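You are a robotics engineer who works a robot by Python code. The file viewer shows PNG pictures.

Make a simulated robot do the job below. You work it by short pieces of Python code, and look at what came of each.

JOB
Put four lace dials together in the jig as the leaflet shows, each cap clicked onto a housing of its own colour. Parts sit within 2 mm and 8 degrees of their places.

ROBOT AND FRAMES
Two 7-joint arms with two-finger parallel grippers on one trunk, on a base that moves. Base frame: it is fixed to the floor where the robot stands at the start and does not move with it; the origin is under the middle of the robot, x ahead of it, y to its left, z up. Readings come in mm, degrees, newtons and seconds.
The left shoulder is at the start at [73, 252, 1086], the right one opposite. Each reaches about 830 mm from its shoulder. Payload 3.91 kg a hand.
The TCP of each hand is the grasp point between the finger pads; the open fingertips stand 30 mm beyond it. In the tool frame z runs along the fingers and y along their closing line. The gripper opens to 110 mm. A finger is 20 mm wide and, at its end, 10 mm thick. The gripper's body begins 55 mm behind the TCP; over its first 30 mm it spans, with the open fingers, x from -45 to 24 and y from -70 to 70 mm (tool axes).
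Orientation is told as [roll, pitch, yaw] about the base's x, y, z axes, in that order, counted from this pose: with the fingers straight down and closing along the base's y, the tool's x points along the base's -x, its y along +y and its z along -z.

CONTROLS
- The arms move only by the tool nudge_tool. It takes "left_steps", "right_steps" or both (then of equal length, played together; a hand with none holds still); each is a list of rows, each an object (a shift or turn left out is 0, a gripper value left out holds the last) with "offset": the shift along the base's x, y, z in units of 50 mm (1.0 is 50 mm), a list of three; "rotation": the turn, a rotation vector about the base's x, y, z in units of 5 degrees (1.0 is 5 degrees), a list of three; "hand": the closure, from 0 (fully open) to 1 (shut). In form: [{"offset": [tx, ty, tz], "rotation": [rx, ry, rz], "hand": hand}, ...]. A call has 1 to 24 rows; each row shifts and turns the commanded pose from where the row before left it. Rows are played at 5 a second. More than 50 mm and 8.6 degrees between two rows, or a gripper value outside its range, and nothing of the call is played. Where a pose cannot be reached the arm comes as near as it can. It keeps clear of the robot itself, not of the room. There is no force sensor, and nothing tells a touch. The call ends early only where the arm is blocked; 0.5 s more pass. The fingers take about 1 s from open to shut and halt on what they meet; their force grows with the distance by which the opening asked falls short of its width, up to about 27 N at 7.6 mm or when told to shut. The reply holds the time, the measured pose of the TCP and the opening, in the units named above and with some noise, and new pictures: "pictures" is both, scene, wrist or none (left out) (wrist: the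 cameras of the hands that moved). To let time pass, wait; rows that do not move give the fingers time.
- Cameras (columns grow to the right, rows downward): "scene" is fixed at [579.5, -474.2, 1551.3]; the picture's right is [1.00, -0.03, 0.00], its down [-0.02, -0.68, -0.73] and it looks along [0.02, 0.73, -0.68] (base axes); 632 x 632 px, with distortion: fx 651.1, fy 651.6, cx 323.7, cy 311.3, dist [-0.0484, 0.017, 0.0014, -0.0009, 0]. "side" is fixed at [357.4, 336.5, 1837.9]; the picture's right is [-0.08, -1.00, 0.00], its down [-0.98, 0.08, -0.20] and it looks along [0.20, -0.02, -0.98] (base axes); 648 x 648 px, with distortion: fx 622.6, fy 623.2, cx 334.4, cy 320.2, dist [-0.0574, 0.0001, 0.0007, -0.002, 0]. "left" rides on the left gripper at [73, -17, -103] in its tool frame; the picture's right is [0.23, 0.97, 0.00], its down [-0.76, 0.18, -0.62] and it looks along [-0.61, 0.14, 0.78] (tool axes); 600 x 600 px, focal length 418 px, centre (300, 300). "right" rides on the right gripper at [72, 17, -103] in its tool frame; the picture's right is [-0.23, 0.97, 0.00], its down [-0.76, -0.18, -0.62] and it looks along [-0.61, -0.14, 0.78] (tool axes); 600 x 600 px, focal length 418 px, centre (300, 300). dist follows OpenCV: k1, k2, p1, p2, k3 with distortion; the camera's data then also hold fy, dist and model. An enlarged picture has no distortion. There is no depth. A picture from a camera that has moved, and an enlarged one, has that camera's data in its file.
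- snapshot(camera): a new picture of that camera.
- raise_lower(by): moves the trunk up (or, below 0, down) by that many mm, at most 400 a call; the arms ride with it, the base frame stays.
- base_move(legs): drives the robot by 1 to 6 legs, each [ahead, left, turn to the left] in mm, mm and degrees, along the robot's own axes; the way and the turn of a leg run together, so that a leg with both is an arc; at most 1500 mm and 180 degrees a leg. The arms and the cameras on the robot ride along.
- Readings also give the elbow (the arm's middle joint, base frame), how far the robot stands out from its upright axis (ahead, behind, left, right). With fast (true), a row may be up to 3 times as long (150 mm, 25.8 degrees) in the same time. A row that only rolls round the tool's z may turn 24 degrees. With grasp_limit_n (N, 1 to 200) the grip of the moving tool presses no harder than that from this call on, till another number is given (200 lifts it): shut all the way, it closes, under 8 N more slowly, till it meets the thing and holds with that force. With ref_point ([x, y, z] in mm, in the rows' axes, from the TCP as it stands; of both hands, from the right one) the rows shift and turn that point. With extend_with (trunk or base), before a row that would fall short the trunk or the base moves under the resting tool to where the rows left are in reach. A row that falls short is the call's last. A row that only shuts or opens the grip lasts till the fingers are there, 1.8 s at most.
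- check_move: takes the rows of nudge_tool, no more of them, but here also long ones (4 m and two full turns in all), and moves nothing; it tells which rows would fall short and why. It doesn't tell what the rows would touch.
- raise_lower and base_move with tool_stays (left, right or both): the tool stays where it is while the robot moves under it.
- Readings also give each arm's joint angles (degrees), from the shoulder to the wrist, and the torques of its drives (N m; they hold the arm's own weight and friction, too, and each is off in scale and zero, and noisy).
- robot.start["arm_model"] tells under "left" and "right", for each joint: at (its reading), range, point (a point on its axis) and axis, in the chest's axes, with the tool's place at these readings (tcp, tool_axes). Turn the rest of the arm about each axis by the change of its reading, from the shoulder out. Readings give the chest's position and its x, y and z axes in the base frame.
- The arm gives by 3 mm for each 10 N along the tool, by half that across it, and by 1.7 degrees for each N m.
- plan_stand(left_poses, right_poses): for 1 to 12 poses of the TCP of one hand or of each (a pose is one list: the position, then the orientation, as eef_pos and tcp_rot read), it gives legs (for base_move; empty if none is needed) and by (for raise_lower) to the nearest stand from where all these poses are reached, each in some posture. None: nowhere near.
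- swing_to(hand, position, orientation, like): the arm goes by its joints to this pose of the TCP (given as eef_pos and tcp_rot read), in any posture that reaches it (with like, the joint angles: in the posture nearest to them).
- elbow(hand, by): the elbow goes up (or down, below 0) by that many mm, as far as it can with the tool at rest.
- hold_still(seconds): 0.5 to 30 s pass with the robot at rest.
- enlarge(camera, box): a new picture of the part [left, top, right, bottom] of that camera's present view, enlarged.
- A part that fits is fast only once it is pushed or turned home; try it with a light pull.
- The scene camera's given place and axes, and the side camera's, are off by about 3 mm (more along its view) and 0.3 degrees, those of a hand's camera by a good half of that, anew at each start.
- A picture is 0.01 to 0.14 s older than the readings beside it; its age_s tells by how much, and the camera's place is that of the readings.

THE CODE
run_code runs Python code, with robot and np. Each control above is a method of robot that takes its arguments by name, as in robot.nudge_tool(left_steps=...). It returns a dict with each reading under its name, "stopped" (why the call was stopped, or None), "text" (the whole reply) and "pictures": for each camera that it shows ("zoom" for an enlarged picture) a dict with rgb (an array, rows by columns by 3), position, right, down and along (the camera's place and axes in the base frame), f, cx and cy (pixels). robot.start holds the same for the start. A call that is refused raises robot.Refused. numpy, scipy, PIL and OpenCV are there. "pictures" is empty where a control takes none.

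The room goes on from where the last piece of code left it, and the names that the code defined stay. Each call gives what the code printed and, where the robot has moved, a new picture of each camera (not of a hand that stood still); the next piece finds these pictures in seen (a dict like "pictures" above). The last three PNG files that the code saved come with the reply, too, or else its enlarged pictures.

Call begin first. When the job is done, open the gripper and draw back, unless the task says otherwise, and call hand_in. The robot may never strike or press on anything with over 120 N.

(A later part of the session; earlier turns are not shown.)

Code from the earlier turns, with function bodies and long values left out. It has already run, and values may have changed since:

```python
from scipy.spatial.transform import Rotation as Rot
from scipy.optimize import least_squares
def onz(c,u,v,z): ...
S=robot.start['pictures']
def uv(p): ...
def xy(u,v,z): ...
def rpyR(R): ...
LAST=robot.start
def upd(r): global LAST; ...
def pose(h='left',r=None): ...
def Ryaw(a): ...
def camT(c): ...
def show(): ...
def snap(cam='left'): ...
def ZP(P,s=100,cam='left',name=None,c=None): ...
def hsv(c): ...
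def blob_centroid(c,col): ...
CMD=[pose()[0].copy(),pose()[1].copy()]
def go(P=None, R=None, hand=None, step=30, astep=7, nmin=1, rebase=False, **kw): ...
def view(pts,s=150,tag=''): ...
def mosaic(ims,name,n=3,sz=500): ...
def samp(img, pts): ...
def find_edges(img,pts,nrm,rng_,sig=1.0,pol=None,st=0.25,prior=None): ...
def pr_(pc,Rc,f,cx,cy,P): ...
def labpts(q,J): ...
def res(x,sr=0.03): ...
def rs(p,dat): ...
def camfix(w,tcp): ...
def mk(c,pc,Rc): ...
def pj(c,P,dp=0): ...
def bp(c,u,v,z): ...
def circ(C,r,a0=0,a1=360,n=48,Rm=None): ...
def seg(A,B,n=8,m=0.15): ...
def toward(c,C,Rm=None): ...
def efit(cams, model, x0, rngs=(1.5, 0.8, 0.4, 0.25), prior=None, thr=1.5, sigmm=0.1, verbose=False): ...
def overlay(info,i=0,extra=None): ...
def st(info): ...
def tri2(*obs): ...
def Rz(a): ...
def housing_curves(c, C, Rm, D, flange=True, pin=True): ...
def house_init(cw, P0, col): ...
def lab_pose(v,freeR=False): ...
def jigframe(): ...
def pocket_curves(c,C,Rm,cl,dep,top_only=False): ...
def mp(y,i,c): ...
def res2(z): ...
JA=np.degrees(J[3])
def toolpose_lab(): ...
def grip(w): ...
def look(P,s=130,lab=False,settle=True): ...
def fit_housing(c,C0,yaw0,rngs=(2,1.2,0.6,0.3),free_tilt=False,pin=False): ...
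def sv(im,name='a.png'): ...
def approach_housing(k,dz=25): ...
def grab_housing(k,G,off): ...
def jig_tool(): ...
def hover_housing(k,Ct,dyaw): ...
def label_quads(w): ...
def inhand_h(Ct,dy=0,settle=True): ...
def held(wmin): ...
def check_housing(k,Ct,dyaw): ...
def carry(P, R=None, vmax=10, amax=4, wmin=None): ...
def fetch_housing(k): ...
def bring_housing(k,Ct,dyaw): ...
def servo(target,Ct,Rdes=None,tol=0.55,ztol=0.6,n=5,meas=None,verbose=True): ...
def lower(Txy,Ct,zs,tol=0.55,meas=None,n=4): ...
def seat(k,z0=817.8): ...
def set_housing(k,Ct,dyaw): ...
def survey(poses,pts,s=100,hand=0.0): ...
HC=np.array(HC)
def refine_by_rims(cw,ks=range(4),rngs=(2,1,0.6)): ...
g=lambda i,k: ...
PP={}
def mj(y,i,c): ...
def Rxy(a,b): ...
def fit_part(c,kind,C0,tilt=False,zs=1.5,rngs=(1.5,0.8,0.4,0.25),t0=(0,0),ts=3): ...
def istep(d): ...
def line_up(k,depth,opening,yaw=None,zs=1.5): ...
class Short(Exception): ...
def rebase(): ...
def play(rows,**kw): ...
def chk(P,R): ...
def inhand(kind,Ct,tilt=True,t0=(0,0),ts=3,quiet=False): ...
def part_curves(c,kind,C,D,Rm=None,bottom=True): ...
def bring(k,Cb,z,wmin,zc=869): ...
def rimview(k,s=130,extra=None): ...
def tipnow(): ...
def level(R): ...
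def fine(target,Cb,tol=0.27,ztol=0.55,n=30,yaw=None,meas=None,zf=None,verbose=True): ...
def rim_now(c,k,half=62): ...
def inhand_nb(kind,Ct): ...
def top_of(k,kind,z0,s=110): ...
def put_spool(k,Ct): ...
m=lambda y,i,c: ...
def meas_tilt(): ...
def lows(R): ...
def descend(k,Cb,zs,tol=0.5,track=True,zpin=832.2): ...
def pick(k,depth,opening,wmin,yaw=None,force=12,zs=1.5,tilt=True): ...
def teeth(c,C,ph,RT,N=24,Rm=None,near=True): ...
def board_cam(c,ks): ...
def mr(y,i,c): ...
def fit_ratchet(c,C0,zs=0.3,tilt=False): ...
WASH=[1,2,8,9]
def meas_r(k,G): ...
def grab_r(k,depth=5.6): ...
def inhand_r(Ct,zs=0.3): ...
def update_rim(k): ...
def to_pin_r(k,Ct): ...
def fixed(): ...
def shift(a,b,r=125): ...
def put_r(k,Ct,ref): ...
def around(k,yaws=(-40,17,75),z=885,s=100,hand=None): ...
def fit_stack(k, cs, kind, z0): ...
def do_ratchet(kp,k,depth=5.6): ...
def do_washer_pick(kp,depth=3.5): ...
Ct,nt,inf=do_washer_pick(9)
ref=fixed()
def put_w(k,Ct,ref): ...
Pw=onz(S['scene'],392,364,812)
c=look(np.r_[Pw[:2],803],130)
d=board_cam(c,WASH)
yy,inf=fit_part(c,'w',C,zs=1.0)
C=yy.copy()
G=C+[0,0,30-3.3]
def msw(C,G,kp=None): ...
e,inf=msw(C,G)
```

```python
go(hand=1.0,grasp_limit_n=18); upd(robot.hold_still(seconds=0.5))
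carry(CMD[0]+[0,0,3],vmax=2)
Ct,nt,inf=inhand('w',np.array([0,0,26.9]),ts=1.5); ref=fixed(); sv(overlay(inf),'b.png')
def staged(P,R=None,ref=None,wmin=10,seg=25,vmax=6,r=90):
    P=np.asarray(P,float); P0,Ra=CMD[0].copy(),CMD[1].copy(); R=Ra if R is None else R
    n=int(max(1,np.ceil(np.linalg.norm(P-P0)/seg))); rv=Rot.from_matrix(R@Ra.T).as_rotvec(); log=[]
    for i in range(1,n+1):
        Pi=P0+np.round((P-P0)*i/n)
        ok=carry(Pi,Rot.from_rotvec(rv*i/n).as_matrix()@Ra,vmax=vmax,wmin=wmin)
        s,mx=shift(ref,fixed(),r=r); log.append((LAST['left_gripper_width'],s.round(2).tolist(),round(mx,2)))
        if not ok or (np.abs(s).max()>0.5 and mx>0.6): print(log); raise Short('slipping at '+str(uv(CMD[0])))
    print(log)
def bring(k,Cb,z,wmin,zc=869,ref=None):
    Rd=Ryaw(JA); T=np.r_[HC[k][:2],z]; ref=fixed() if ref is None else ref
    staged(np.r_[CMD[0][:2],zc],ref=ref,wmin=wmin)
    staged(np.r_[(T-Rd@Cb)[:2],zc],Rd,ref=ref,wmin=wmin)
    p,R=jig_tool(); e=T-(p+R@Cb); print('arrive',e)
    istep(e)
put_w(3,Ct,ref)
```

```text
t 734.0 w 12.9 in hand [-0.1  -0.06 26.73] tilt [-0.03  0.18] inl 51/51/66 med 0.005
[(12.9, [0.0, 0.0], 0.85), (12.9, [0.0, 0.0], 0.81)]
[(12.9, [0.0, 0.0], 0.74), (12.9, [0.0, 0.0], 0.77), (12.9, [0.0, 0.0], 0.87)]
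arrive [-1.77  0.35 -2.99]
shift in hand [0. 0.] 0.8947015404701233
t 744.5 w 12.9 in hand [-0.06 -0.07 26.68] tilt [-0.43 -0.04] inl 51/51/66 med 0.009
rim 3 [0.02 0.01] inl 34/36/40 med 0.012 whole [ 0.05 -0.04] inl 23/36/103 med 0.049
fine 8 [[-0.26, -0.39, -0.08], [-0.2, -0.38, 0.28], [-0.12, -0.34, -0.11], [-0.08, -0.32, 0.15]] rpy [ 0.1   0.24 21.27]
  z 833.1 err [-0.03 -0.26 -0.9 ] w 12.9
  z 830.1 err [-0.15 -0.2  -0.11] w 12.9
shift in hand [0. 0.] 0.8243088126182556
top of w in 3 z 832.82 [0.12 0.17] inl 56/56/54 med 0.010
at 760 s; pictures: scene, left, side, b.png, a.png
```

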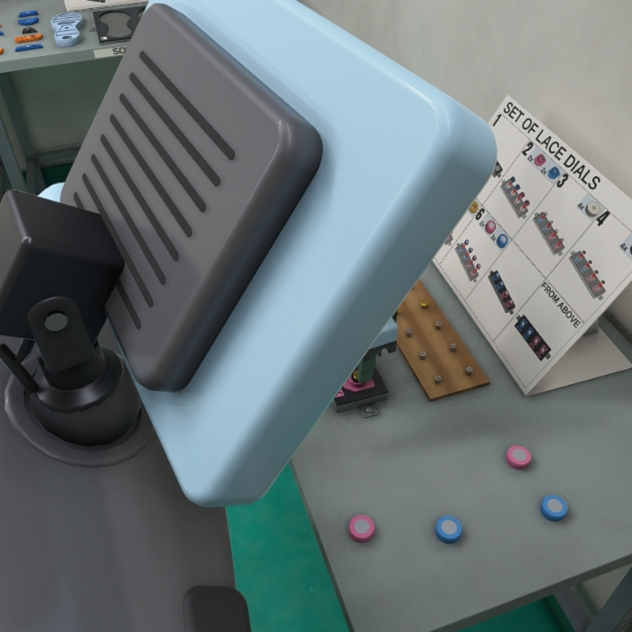

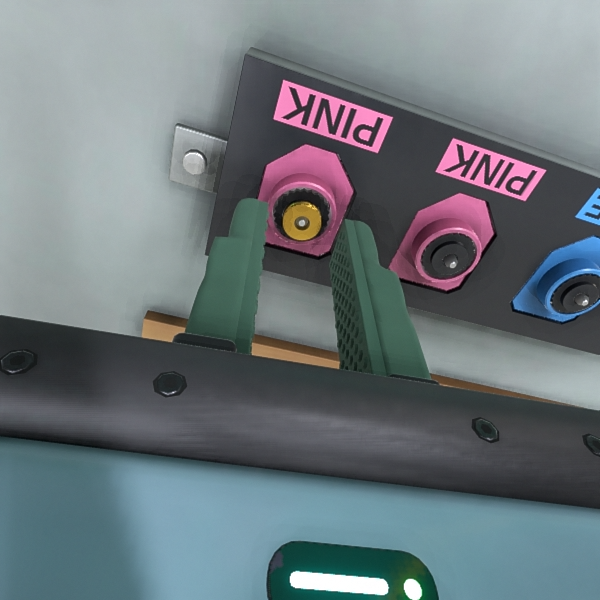

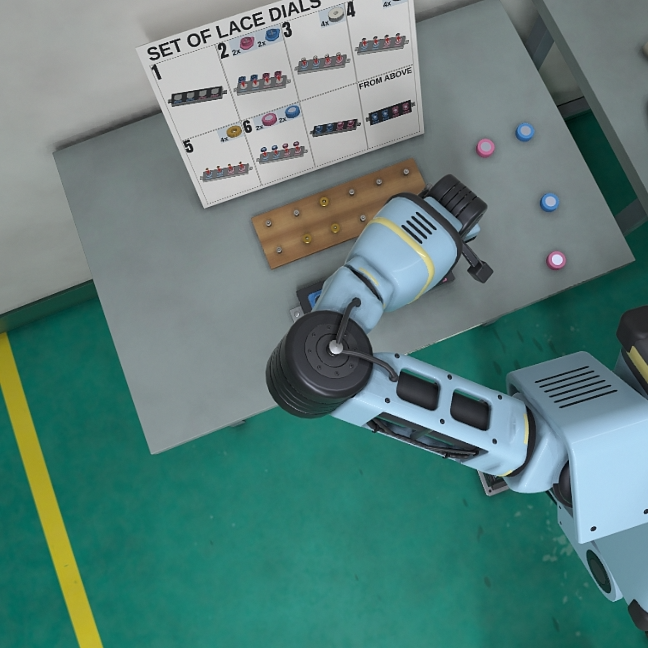

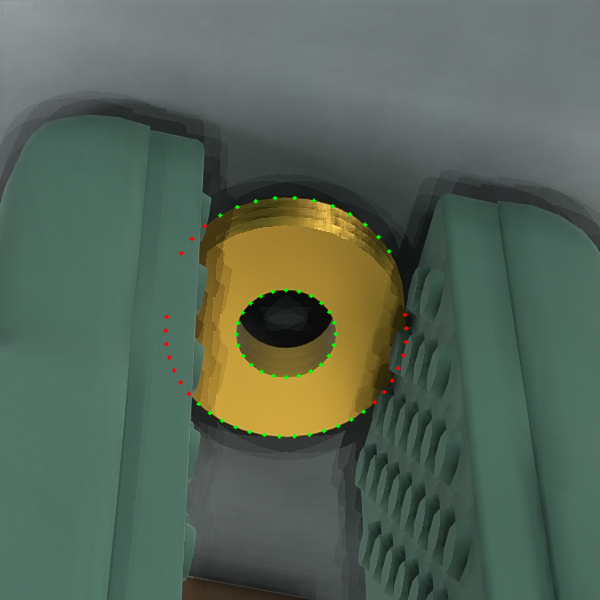

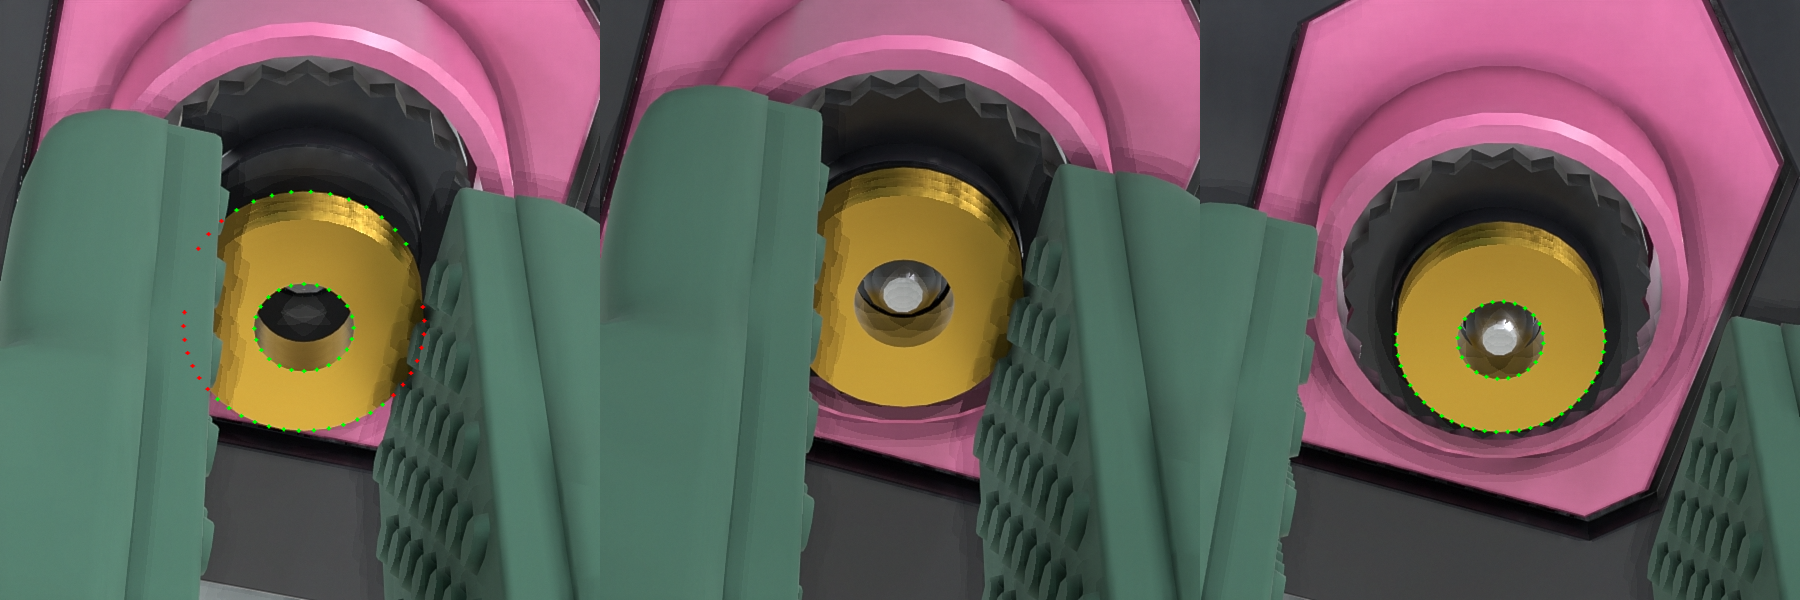

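```python
def do_washer(kp,k,depth=3.8):
    go(np.r_[CMD[0][:2],max(CMD[0][2],880)],step=15); rebase()
    C=PP[kp]; G=C+[0,0,30-depth]
    go(np.r_[C[:2],880],Ryaw(JA),hand=grip(26)); go(G+[0,0,11],step=12)
    e,inf=msw(C,G+[0,0,11],kp); go(CMD[0]+np.round(e+[0,0,-11]),step=4)
    for it in range(5):
        e,inf=msw(C,G,kp)
        if np.abs(e).max()<0.6 or it==4: break
        istep(e)
    go(hand=1.0,grasp_limit_n=17); upd(robot.hold_still(seconds=0.5))
    carry(CMD[0]+[0,0,7],vmax=2.5)
    if not held(10): raise Short('lost')
    WASH.remove(kp)
    Ct,nt,inf=inhand('w',np.array([0,0,30-depth-e[2]]),ts=1.5); ref=fixed()
    if np.abs(nt[:2]).max()>0.07: sv(overlay(inf)); raise Short('tilted')
    put_w(k,Ct,ref)
do_washer(8,2)
```

```text
by washers [1, 2] [ 0.69 -0.38 -0.15] inl 128/133/132 med 0.017
to go [-0.1   1.99 -0.96] part [ 0.1   0.07 -0.31] inl 66/67/66 med 0.007 [-0.06  0.31 17.31]
by washers [1, 2] [ 0.41 -0.41 -0.66] inl 125/132/132 med 0.014
to go [-0.28 -1.06  0.88] part [ 0.1   0.11 -0.21] inl 66/67/66 med 0.005 [-0.05  0.2  17.35]
by washers [1, 2] [ 0.12  0.71 -0.72] inl 125/133/132 med 0.020
to go [-0.3  -1.14 -0.26] part [ 0.1  -0.   -0.19] inl 66/67/66 med 0.007 [-0.19  0.29 17.25]
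by washers [1, 2] [ 0.41 -0.09 -0.55] inl 125/132/132 med 0.034
to go [-1.17  0.43  0.95] part [ 0.11  0.16 -0.18] inl 65/67/66 med 0.007 [-0.14  0.28 17.41]
by washers [1, 2] [ 0.2  -1.1   0.53] inl 125/131/132 med 0.015
to go [-0.12  0.41 -0.15] part [ 0.1   0.1  -0.11] inl 66/67/66 med 0.006 [-0.16  0.19 17.35]
t 771.6 w 13.3 in hand [-0.13 -0.01 26.36] tilt [-0.46 -0.24] inl 55/58/66 med 0.012
[(13.3, [0.0, 0.0], 0.78)]
[(13.3, [0.0, 0.0], 0.82), (13.3, [0.0, 0.0], 0.83), (13.3, [0.0, 0.0], 0.79), (13.3, [0.0, 0.0], 0.78), (13.3, [0.0, 0.0], 0.73), (13.3, [0.0, 0.0], 0.73), (13.3, [0.0, 0.0], 0.83), (13.3, [0.0, 0.0], 0.81)]
arrive [-0.    1.3  -2.11]
shift in hand [0. 0.] 0.8293430209159851
t 787.8 w 13.3 in hand [ 0.11 -0.06 25.91] tilt [-1.02 -0.  ] inl 54/54/66 med 0.010
rim 2 [0.01 0.01] inl 35/37/40 med 0.011 whole [0.01 0.02] inl 22/42/103 med 0.079
fine 1 [[-0.13, -0.16, -0.45]] rpy [-0.16  0.27 17.31]
  z 833.2 err [-0.12 -0.01 -0.57] w 13.3
  z 830.2 err [ 0.02  0.98 -0.03] w 13.3
shift in hand [0. 0.] 0.7939437627792358
top of w in 2 z 832.65 [ 0.27 -0.22] inl 55/56/54 med 0.009
at 794 s; pictures: scene, left, side, a.png
```

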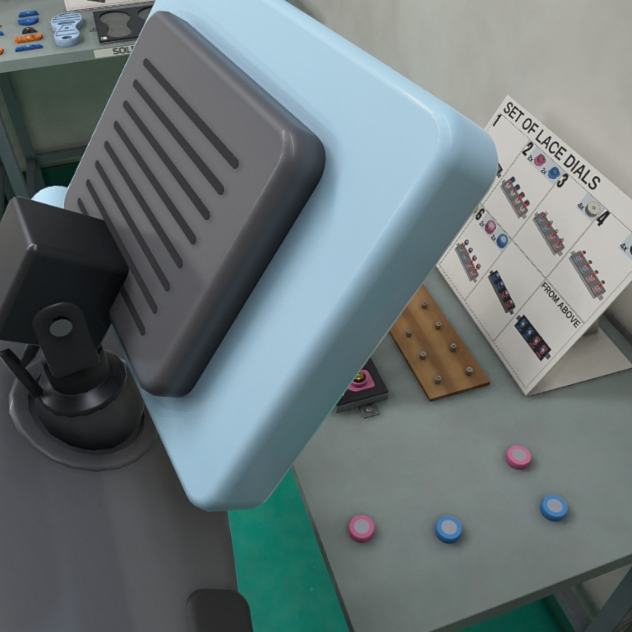

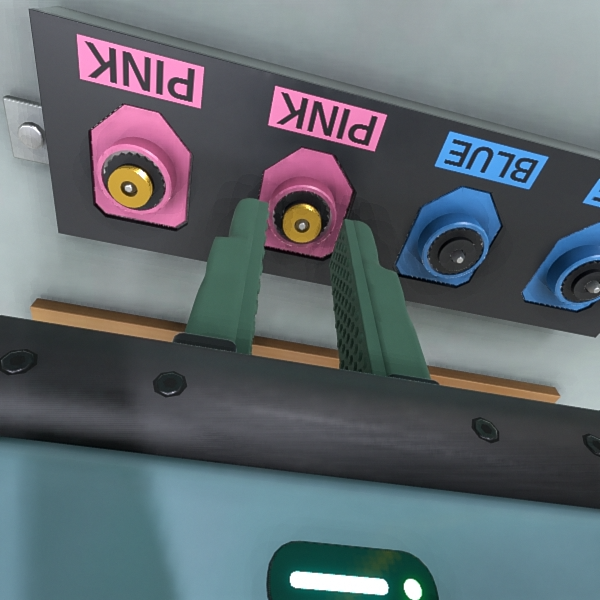

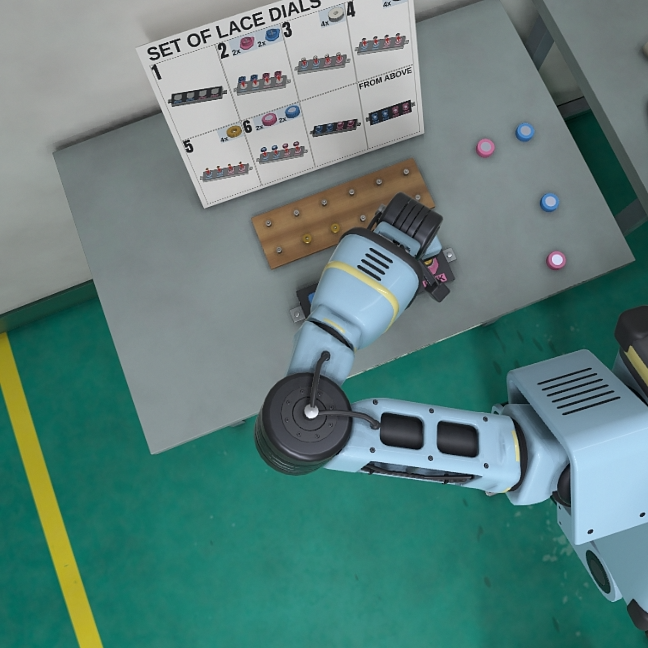

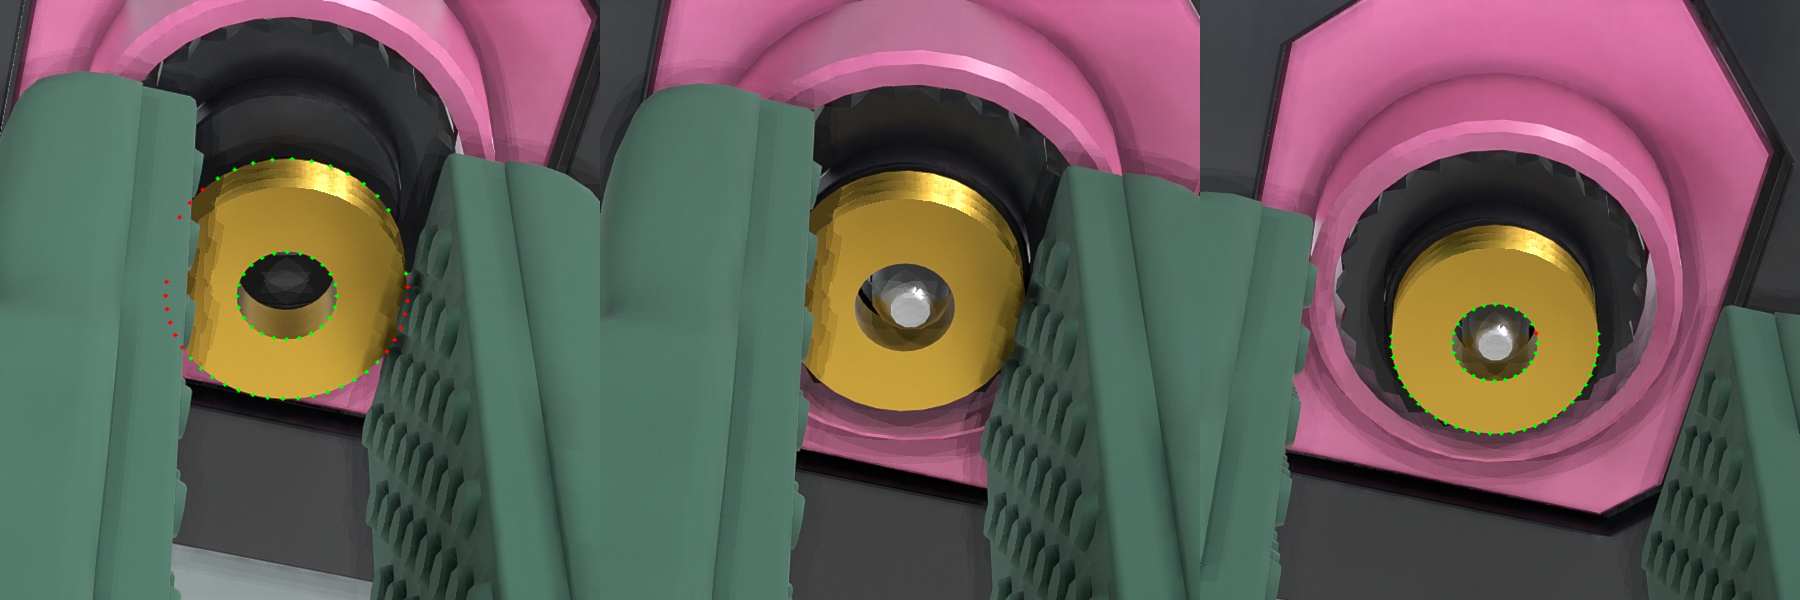

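```python
do_washer(2,1)
```

```text
by washers [1] [ 0.47 -0.64  0.3 ] inl 67/69/66 med 0.010
to go [ 0.31 -1.18  0.59] part [-0.02 -0.06  0.04] inl 66/67/66 med 0.009 [-0.34 -0.07 16.78]
by washers [1] [ 0.15 -0.77  0.82] inl 67/69/66 med 0.009
to go [ 0.34  0.38 -1.31] part [-0.04 -0.05 -0.01] inl 64/67/66 med 0.009 [-0.27 -0.17 16.77]
by washers [1] [ 0.4  -0.39  0.9 ] inl 68/69/66 med 0.009
to go [ 0.31  0.38 -0.32] part [-0.02 -0.05 -0.02] inl 65/67/66 med 0.008 [-0.26 -0.13 16.8 ]
t 803.7 w 13.4 in hand [-0.39 -0.03 26.59] tilt [ 0.01 -0.04] inl 53/57/66 med 0.012
[(13.4, [0.0, 0.0], 0.82)]
[(13.4, [0.0, 0.0], 0.85), (13.4, [0.0, 0.0], 0.84), (13.4, [0.0, 0.0], 0.77), (13.4, [0.0, 0.0], 0.81), (13.4, [0.0, 0.0], 0.84)]
arrive [-0.3   0.04 -3.34]
shift in hand [0. 0.] 0.8574814200401306
t 815.1 w 13.4 in hand [-0.2  -0.08 26.24] tilt [-0.01  0.08] inl 52/52/66 med 0.008
rim 1 [ 0.02 -0.01] inl 32/37/40 med 0.018 whole [ 0.04 -0.03] inl 23/40/103 med 0.079
fine 15 [[-0.1, 0.43, -0.34], [-0.12, 0.38, 0.38], [-0.07, -0.57, 0.32], [0.08, 0.28, 0.54]] rpy [-0.11 -0.08 21.25]
  z 833.1 err [ 0.11  0.28 -0.4 ] w 13.4
  z 830.1 err [ 1.06  0.33 -1.06] w 13.4
  z 830.1 err [-0.49  0.57  0.14] w 13.4
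shift in hand [ 0.06 -0.06] 0.7767838835716248
top of w in 1 z 832.77 [ 0.18 -0.61] inl 55/56/54 med 0.006
at 841 s; pictures: scene, left, side, a.png
```

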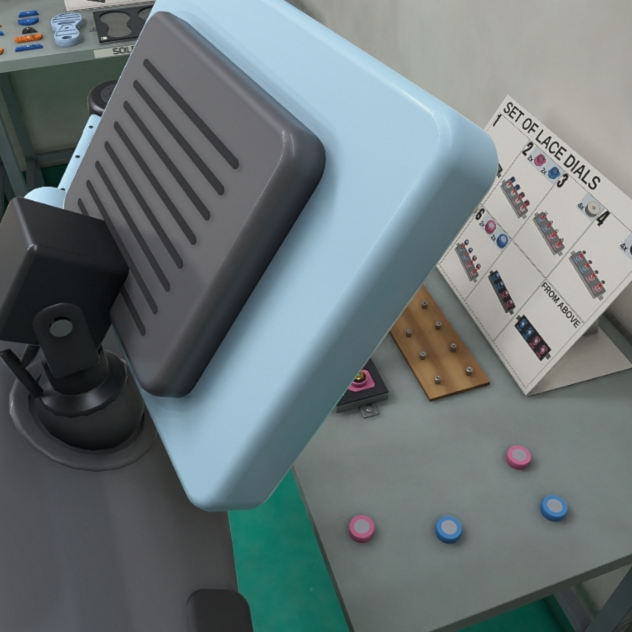

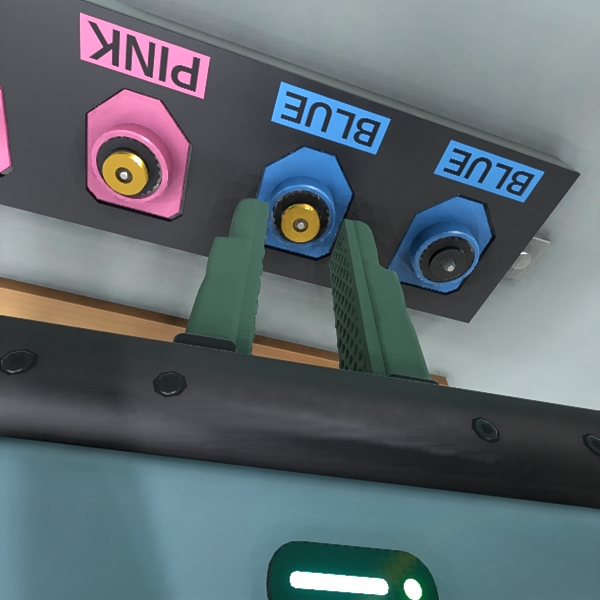

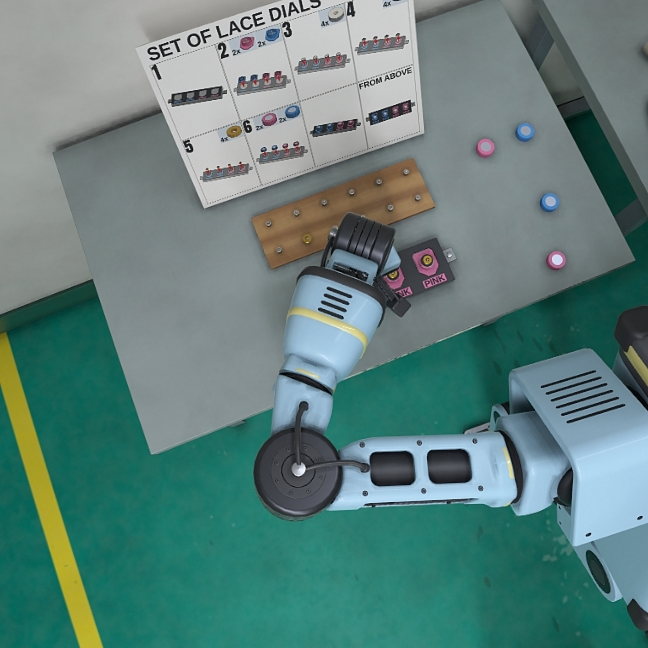

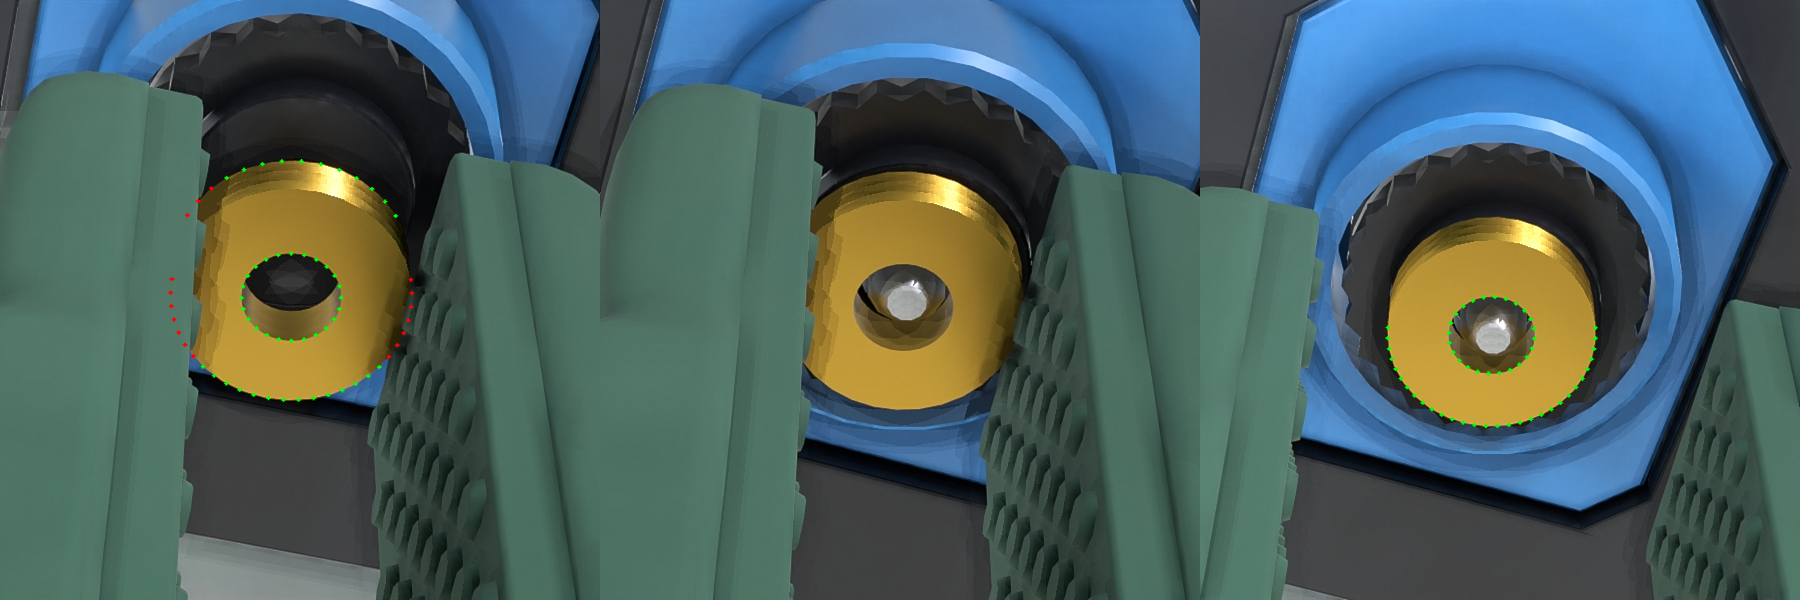

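```python
do_washer(1,0)
go(CMD[0]+[0,0,25]); rebase()
SV=survey([(660,115,900,17),(655,105,895,-45),(650,115,895,80),(650,-5,895,70),(660,-10,900,17),(655,-15,895,-55)],[p for p in HC],hand=grip(100))
ims=[]
for k in range(4):
    cs=[]
    for v in SV:
        if k in v['zs']: v['zs'][k]['nlab']=len(v['q'])//4; cs.append(v['zs'][k])
    yy,inf=fit_stack(k,cs,'w',832.8); ims+= [overlay(inf,i) for i in range(3)]
mosaic(ims,'c.png',n=3,sz=400)
```

```text
to go [-1.06  0.82 -0.24] part [ 0.43  0.03 -0.52] inl 67/67/66 med 0.008 [ 0.08 -0.   16.9 ]
to go [-0.06  0.87 -0.02] part [-0.83 -0.3  -0.41] inl 64/66/66 med 0.009 [-0.04  0.06 16.81]
to go [-0.1  -0.15 -0.01] part [-0.06 -0.12  0.33] inl 65/67/66 med 0.009 [-0.05  0.02 16.78]
t 851.0 w 13.5 in hand [-0.1   0.02 26.48] tilt [ 0.15 -0.19] inl 50/53/66 med 0.013
[(13.5, [0.0, 0.0], 0.8)]
[(13.5, [0.0, 0.0], 0.84), (13.5, [0.0, 0.0], 0.81), (13.5, [0.0, 0.0], 0.77), (13.5, [0.0, 0.0], 0.76), (13.5, [0.0, 0.0], 0.85)]
arrive [-2.22  1.71 -2.6 ]
shift in hand [0. 0.] 0.8696926236152649
t 862.7 w 13.5 in hand [ 0.3  -0.08 25.75] tilt [-0.36  0.1 ] inl 52/53/66 med 0.009
rim 0 [ 0.07 -0.04] inl 31/35/40 med 0.018 whole [ 0.12 -0.1 ] inl 24/37/103 med 0.063
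fine 2 [[0.22, 0.08, -1.01], [0.22, 0.03, 0.06]] rpy [-0.05  0.05 16.87]
  z 833.1 err [ 0.21 -0.91  0.66] w 13.5
  z 833.1 err [0.23 0.12 0.62] w 13.5
  z 830.1 err [ 0.27  0.16 -0.31] w 13.5
shift in hand [0. 0.] 0.7698598504066467
top of w in 0 z 832.73 [-0.52 -0.3 ] inl 55/56/54 med 0.007
labels 3 seen [0, 1, 2]
labels 2 seen [0, 1, 2]
labels 2 seen [0, 1]
labels 3 seen [1, 2, 3]
labels 3 seen [1, 2, 3]
labels 2 seen [2, 3]
housing 0 [0.25 0.12] inl 132/149/144 med 0.021 | w off [-0.5  -0.33] top 832.71 tilt [ 0.   -0.12] inl 201/201/198 med 0.011
housing 1 [-0.12  0.08] inl 221/243/240 med 0.016 | w off [ 0.03 -0.12] top 832.69 tilt [-0.06 -0.1 ] inl 331/332/330 med 0.013
housing 2 [-0.15 -0.65] inl 240/254/240 med 0.015 | w off [ 0.03 -0.04] top 832.70 tilt [-0.1  -0.09] inl 320/332/330 med 0.010
housing 3 [-0.35 -0.54] inl 147/153/144 med 0.017 | w off [0.16 0.18] top 832.72 tilt [ 0.03 -0.  ] inl 198/200/198 med 0.007
at 888 s; pictures: scene, left, side, a.png, c.png
```

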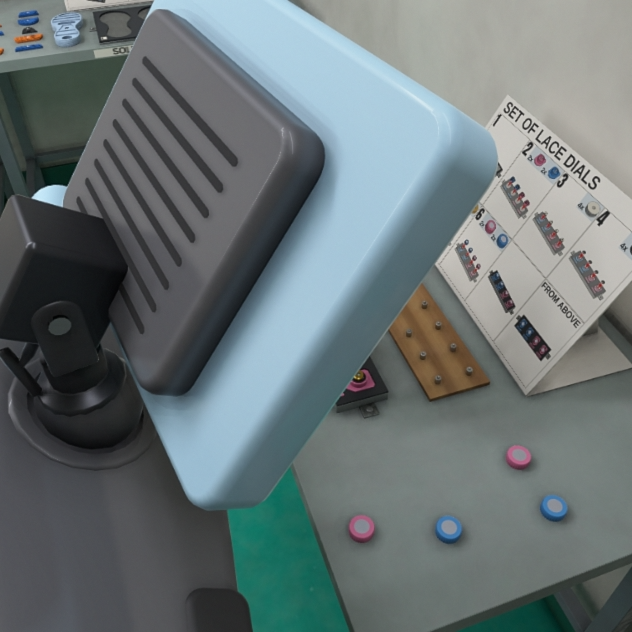

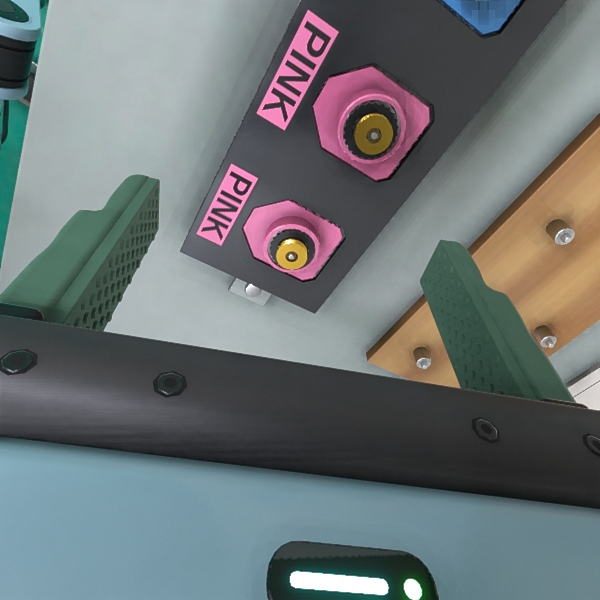

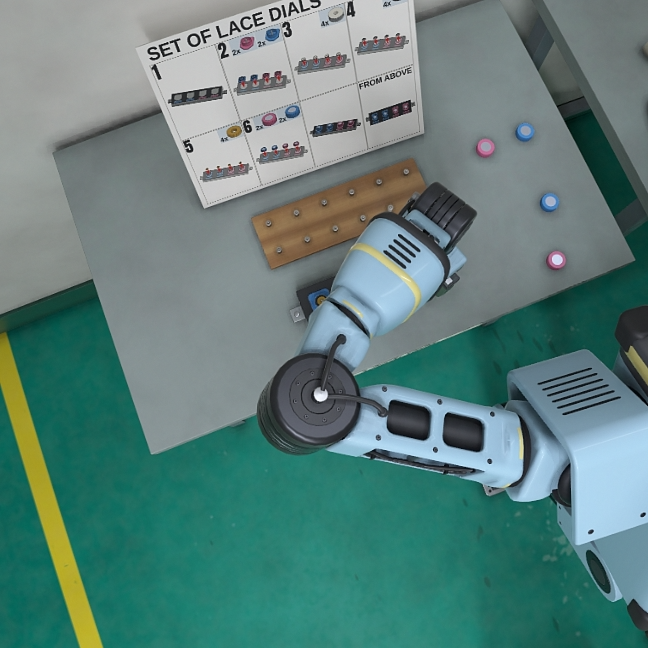

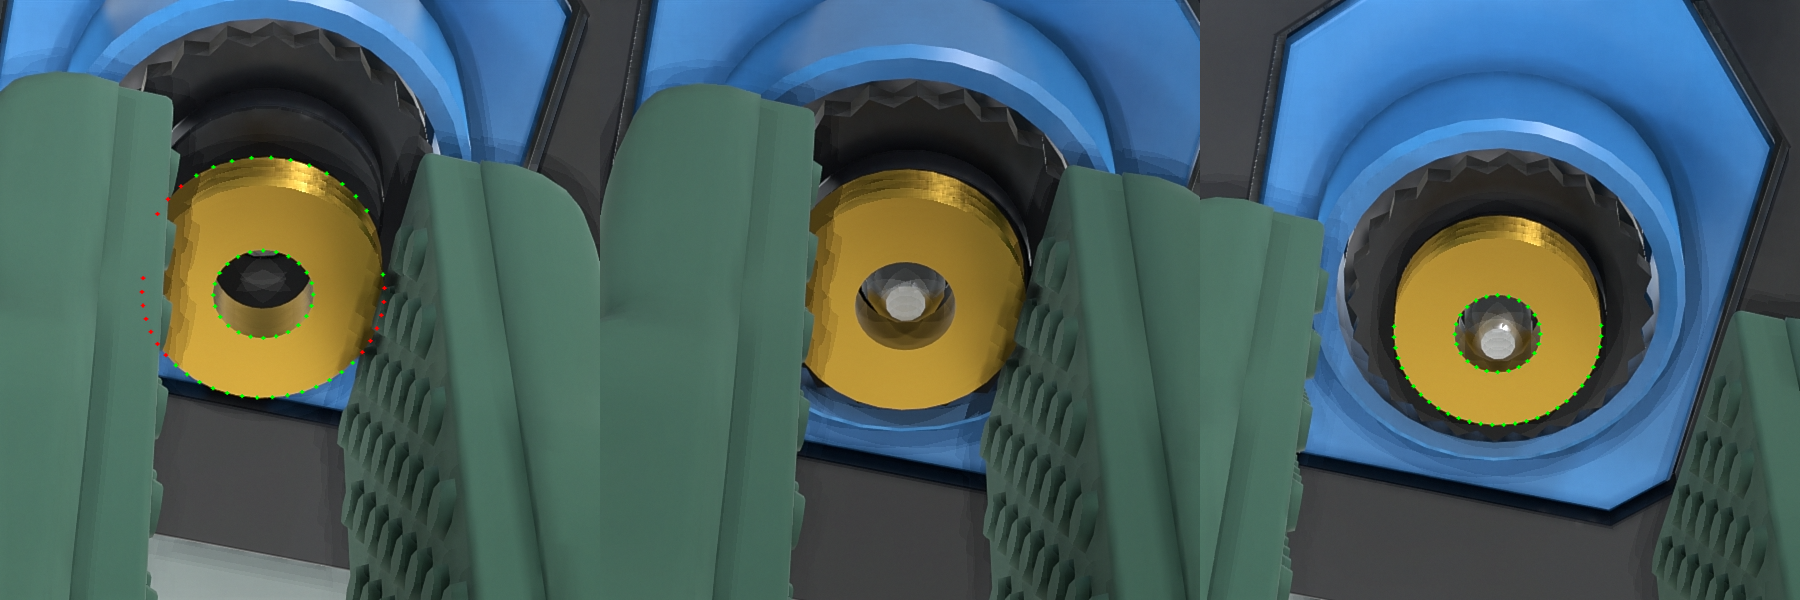

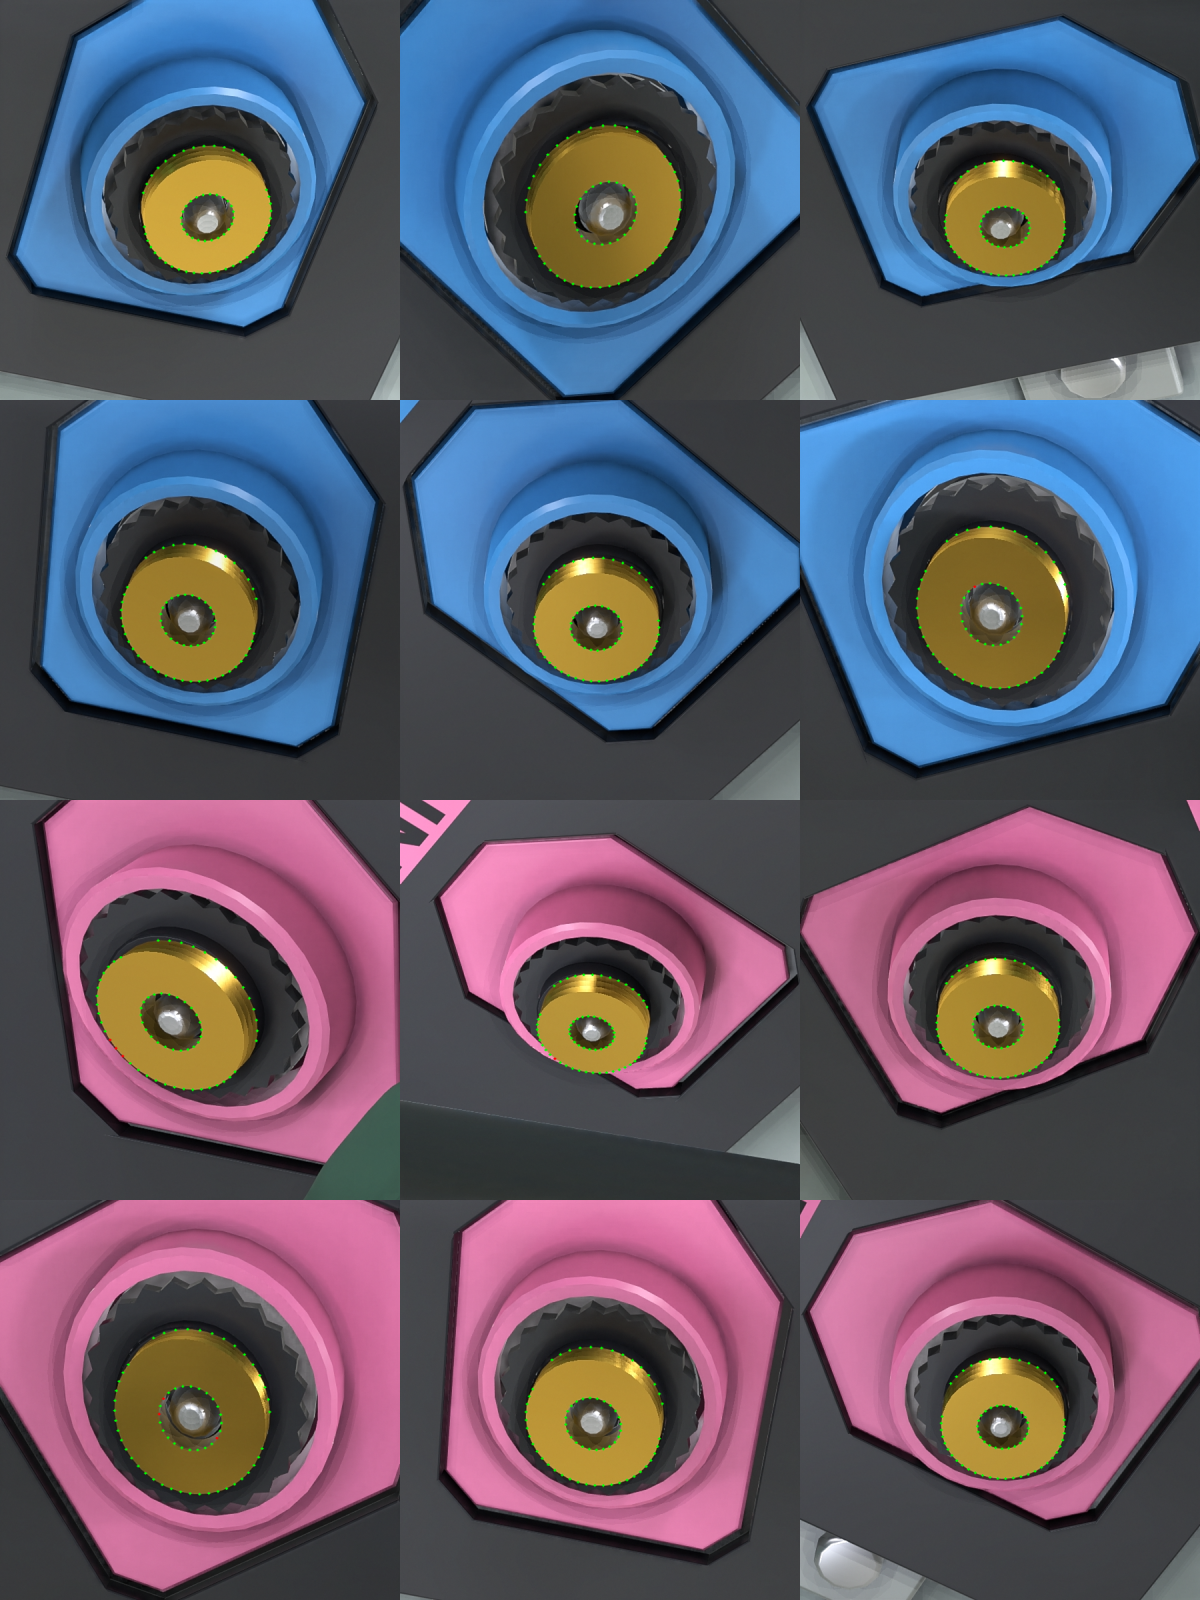

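```python
CAP={'pn':np.array([638.4,-71.4,812]),'bn':np.array([745.1,-76.4,812]),'pf':np.array([856.9,23.4,812]),'bf':np.array([883.6,-54.1,812])}
go(xy(700,-40,930),Ryaw(JA)); print(LAST['text'])
for n,p in CAP.items(): print(n,chk(p+[0,0,25],Ryaw(JA)))
poses=[list(p+[0,0,25])+[0,0,JA] for p in CAP.values()]+[list(HC[k]+[0,0,30])+[0,0,JA] for k in (0,3)]
print(robot.plan_stand(left_poses=poses)['text'])
```

```text
clock: 890.9
left_eef_pos: [680.4, 168.5, 928.4]
left_tcp_rot: [0.2, 0.0, 16.6]
left_gripper_width: 99.4
left_joint angles: [-17.3, 125.5, 44.6, 118.4, 106.5, -71.8, 57.4]
left_joint torques: [10.94, 4.65, 6.52, -3.08, -0.12, 0.13, 0.11]
left_elbow: [438.4, 338.4, 1206.9]
right_eef_pos: [610.7, -540.5, 1048.7]
right_tcp_rot: [0.1, 0.0, 11.1]
right_gripper_width: 110.0
right_joint angles: [128.1, 96.9, -56.6, 142.1, -56.5, 114.2, -127.7]
right_joint torques: [4.64, -1.76, 3.29, -2.13, -0.05, 0.06, 0.1]
right_elbow: [468.8, -773.8, 1098.7]
left joints allow a turn about the tool's z of: [230.0, -120.0]
trunk travel left (down, up): [-347.0, 167.0]
robot x, y, heading: [297.8, -211.5, 11.1]
stands out: [501.0, 307.0, 590.0, 656.0]
chest position: [352.4, -199.4, 1093.6]
chest axes: [[0.842, 0.1643, -0.5139], [-0.1915, 0.9815, -0.0001], [0.5044, 0.0985, 0.8579]]
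pn left hand would fall short: row 1 (row 1: joint 1, 2 at its end (1 is at the shoulder); short by 36.0 mm and 0.0 degrees; another posture of the arm reaches the last pose; with extend_with the robot looks for a place from which the rows are in reach)
bn left hand would fall short: row 1 (row 1: joint 1, 2 at its end (1 is at the shoulder); short by 77.0 mm and 0.0 degrees; another posture of the arm reaches the last pose; with extend_with the robot looks for a place from which the rows are in reach)
pf left hand would fall short: row 1 (row 1: joint 2 at its end (1 is at the shoulder); short by 65.0 mm and 0.0 degrees; another posture of the arm reaches the last pose; with extend_with the robot looks for a place from which the rows are in reach)
bf left hand would fall short: row 1 (row 1: joint 2 at its end (1 is at the shoulder); short by 139.0 mm and 0.0 degrees; another posture of the arm reaches the last pose; with extend_with the robot looks for a place from which the rows are in reach)
legs: [[75.0, 0.0, 0.0]]
by: 0.0
at 891 s; pictures: scene, left, side
```

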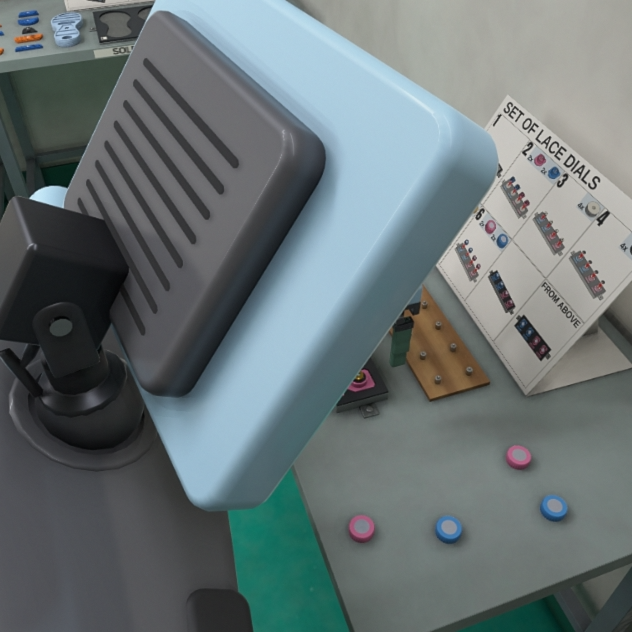

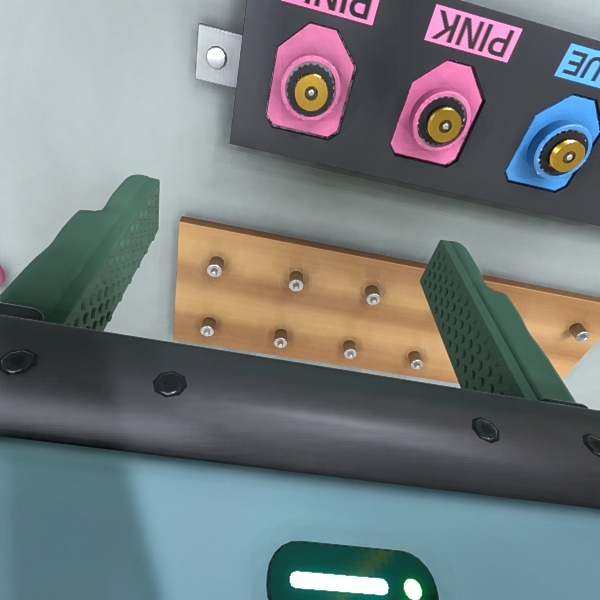

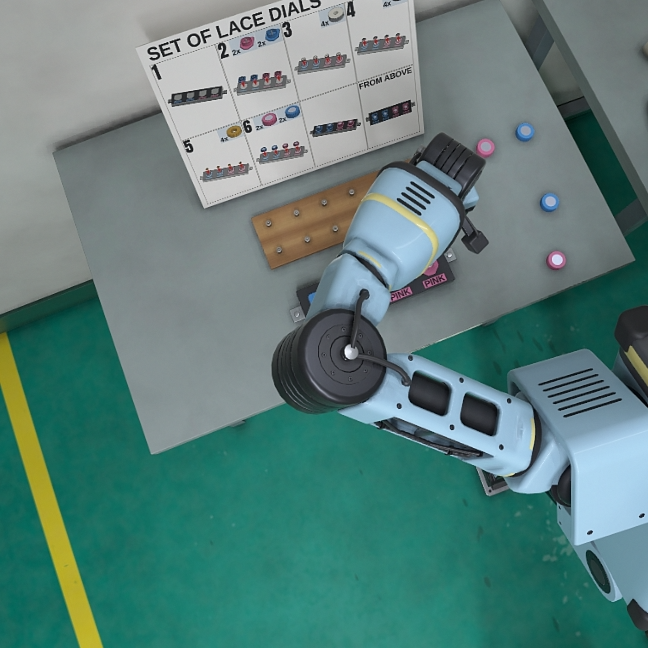

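```python
AM=robot.start['arm_model']['left']; q0=np.array(AM['at']); AX=np.array(AM['axis']); AX=AX/np.linalg.norm(AX,axis=1,keepdims=True); PT_=np.array(AM['point']); RNG=np.array(AM['range'])
def fk(q):
    p=np.array(AM['tcp']); R=np.array(AM['tool_axes']).T
    Rs=Rot.from_rotvec(AX*np.radians(q-q0)[:,None]).as_matrix()
    for j in range(6,-1,-1): p=PT_[j]+Rs[j]@(p-PT_[j]); R=Rs[j]@R
    return p,R
def chest(x,y,h): return np.array([x,y,0])+Rz(h)@np.array([56,1,1095]),Rz(h)@Rot.from_euler('y',30.7,degrees=True).as_matrix()
cp,cR=chest(297.8,-211.5,11.1); p,R=fk(np.array(LAST['left_joint angles'])); print(cp+cR@p,LAST['left_eef_pos'])
def ik(P,Rt,st_,qi):
    cp,cR=chest(*st_); Pl=cR.T@(P-cp); Rl=cR.T@Rt
    def f(q):
        p,R=fk(q); m=np.minimum(q-RNG[:,0],RNG[:,1]-q)
        return np.r_[(p-Pl),np.degrees(Rot.from_matrix(R@Rl.T).as_rotvec())*5,0.02*np.maximum(25-m,0)]
    s=least_squares(f,qi,max_nfev=40); q=s.x
    return q,np.linalg.norm(s.fun[:6]),np.minimum(q-RNG[:,0],RNG[:,1]-q).min()
TG=[p+[0,0,22] for p in CAP.values()]+[CAP['bf']+[0,0,70]]+[HC[k]+[0,0,28] for k in (0,3)]+[HC[0]+[0,0,70]]
for u,v,h in [(250,-420,11),(250,-450,17),(250,-490,17),(240,-380,0),(230,-340,-10),(220,-380,-10),(200,-330,-20),(240,-430,0)]:
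    b=xy(u,v,0); out=[ik(P,Ryaw(JA),(b[0],b[1],h),np.array([-40,125,55,100,100,-72,50.])) for P in TG]
    print(u,v,h,'err',np.round([o[1] for o in out],1),'margin',np.round([o[2] for o in out]),'q4',np.round([o[0][3] for o in out]))
print(uv(np.array([297.8,-211.5,0])))
```

```text
[680.6  168.09 931.45] [680.4, 168.5, 928.4]
250 -420 11 err [0. 0. 0. 0. 0. 0. 0. 0.] margin [ 1.  8.  8. -3. -2. 25. 18. 21.] q4 [143. 122.  94.  89.  90. 100. 126. 101.]
250 -450 17 err [0. 0. 0. 0. 0. 0. 0. 0.] margin [ 4.  5.  2. -8. -7. 33. 25. 25.] q4 [140. 118.  87.  83.  84.  92. 119.  92.]
250 -490 17 err [0. 0. 0. 0. 0. 0. 0. 0.] margin [ 3. 11.  6. -3. -2. 33. 29. 25.] q4 [141. 120.  87.  85.  86.  83. 115.  84.]
240 -380 0 err [0. 0. 0. 0. 0. 0. 0. 0.] margin [-4. 16. 19.  7.  9. 23. 10. 18.] q4 [148. 128. 102.  96.  97. 109. 134. 110.]
230 -340 -10 err [0. 0. 0. 0. 0. 0. 0. 0.] margin [-8. 13. 25. 17. 19. 21.  4. 16.] q4 [152. 131. 108. 101. 102. 115. 140. 116.]
220 -380 -10 err [0. 0. 0. 0. 0. 0. 0. 0.] margin [-9. 11. 25. 22. 24. 21. 10. 16.] q4 [153. 133. 107. 102. 103. 106. 134. 107.]
200 -330 -20 err [0. 0. 0. 0. 0. 0. 0. 0.] margin [-10.  10.  25.  25.  25.  20.   6.  16.] q4 [154. 134. 109. 104. 105. 111. 138. 111.]
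240 -430 0 err [0. 0. 0. 0. 0. 0. 0. 0.] margin [-7. 13. 25. 15. 17. 23. 15. 18.] q4 [151. 131. 103. 100. 101. 100. 129. 100.]
[ 221.43 -290.49    0.  ]
at 891 s; pictures: none, as the robot has not moved
```

```python
res_=[]
for u in (170,195,220):
  for v in (-400,-440):
    for h in (-6,0,5):
        b=xy(u,v,0); out=[ik(P,Ryaw(JA),(b[0],b[1],h),np.array([-40,125,55,100,100,-72,50.])) for P in TG]
        print(u,v,h,'err %.1f'%max(o[1] for o in out),'margin',np.round([o[2] for o in out]),'q4',np.round([o[0][3] for o in out]))
```

```text
170 -400 -6 err 0.0 margin [ 2. 23. 25. 14. 16. 24. 22. 18.] q4 [142. 121.  91.  86.  87.  94. 122.  95.]
170 -400 0 err 0.0 margin [ 7. 18. 14.  4.  6. 25. 25. 20.] q4 [137. 115.  84.  79.  80.  93. 119.  94.]
170 -400 5 err 0.0 margin [11. 10.  6. -4. -3. 25. 29. 22.] q4 [133. 110.  77.  71.  72.  91. 115.  92.]
170 -440 -6 err 0.0 margin [ 1. 22. 25. 19. 21. 24. 25. 18.] q4 [143. 122.  91.  89.  90.  86. 118.  87.]
170 -440 0 err 0.0 margin [ 5. 24. 19.  9. 11. 25. 25. 20.] q4 [139. 117.  85.  81.  82.  85. 115.  86.]
170 -440 5 err 0.0 margin [ 9. 16. 10.  1.  2. 25. 32. 23.] q4 [135. 112.  79.  74.  76.  84. 112.  84.]
195 -400 -6 err 0.0 margin [-3. 18. 25. 16. 18. 23. 17. 17.] q4 [147. 126.  97.  93.  94.  99. 127.  99.]
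195 -400 0 err 0.0 margin [ 2. 19. 17.  7.  8. 25. 20. 19.] q4 [142. 120.  91.  86.  87.  98. 124.  98.]
195 -400 5 err 0.0 margin [ 7. 11.  9. -2. -0. 25. 23. 21.] q4 [137. 115.  85.  79.  80.  96. 121.  97.]
195 -440 -6 err 0.0 margin [-4. 16. 25. 22. 24. 23. 22. 17.] q4 [148. 128.  98.  95.  96.  91. 122.  91.]
195 -440 0 err 0.0 margin [ 0. 22. 22. 12. 14. 25. 24. 19.] q4 [144. 122.  92.  89.  90.  90. 120.  91.]
195 -440 5 err 0.0 margin [ 5. 18. 14.  4.  5. 25. 27. 21.] q4 [139. 118.  86.  82.  83.  89. 117.  89.]
220 -400 -6 err 0.0 margin [-7. 13. 25. 18. 21. 22. 13. 17.] q4 [151. 131. 104.  99. 100. 103. 131. 103.]
220 -400 0 err 0.0 margin [-2. 19. 20.  9. 11. 24. 15. 18.] q4 [146. 125.  98.  93.  94. 102. 129. 103.]
220 -400 5 err 0.0 margin [ 2. 12. 12.  1.  2. 25. 18. 20.] q4 [142. 120.  92.  87.  88. 101. 126. 101.]
220 -440 -6 err 0.0 margin [-9. 11. 25. 24. 25. 22. 17. 17.] q4 [153. 133. 104. 102. 103.  95. 127.  95.]
220 -440 0 err 0.0 margin [-4. 16. 25. 14. 16. 24. 19. 18.] q4 [148. 128.  98.  95.  96.  95. 125.  95.]
220 -440 5 err 0.0 margin [-0. 19. 17.  6.  8. 25. 22. 20.] q4 [144. 123.  93.  89.  90.  93. 122.  94.]
at 891 s; pictures: none, as the robot has not moved
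```

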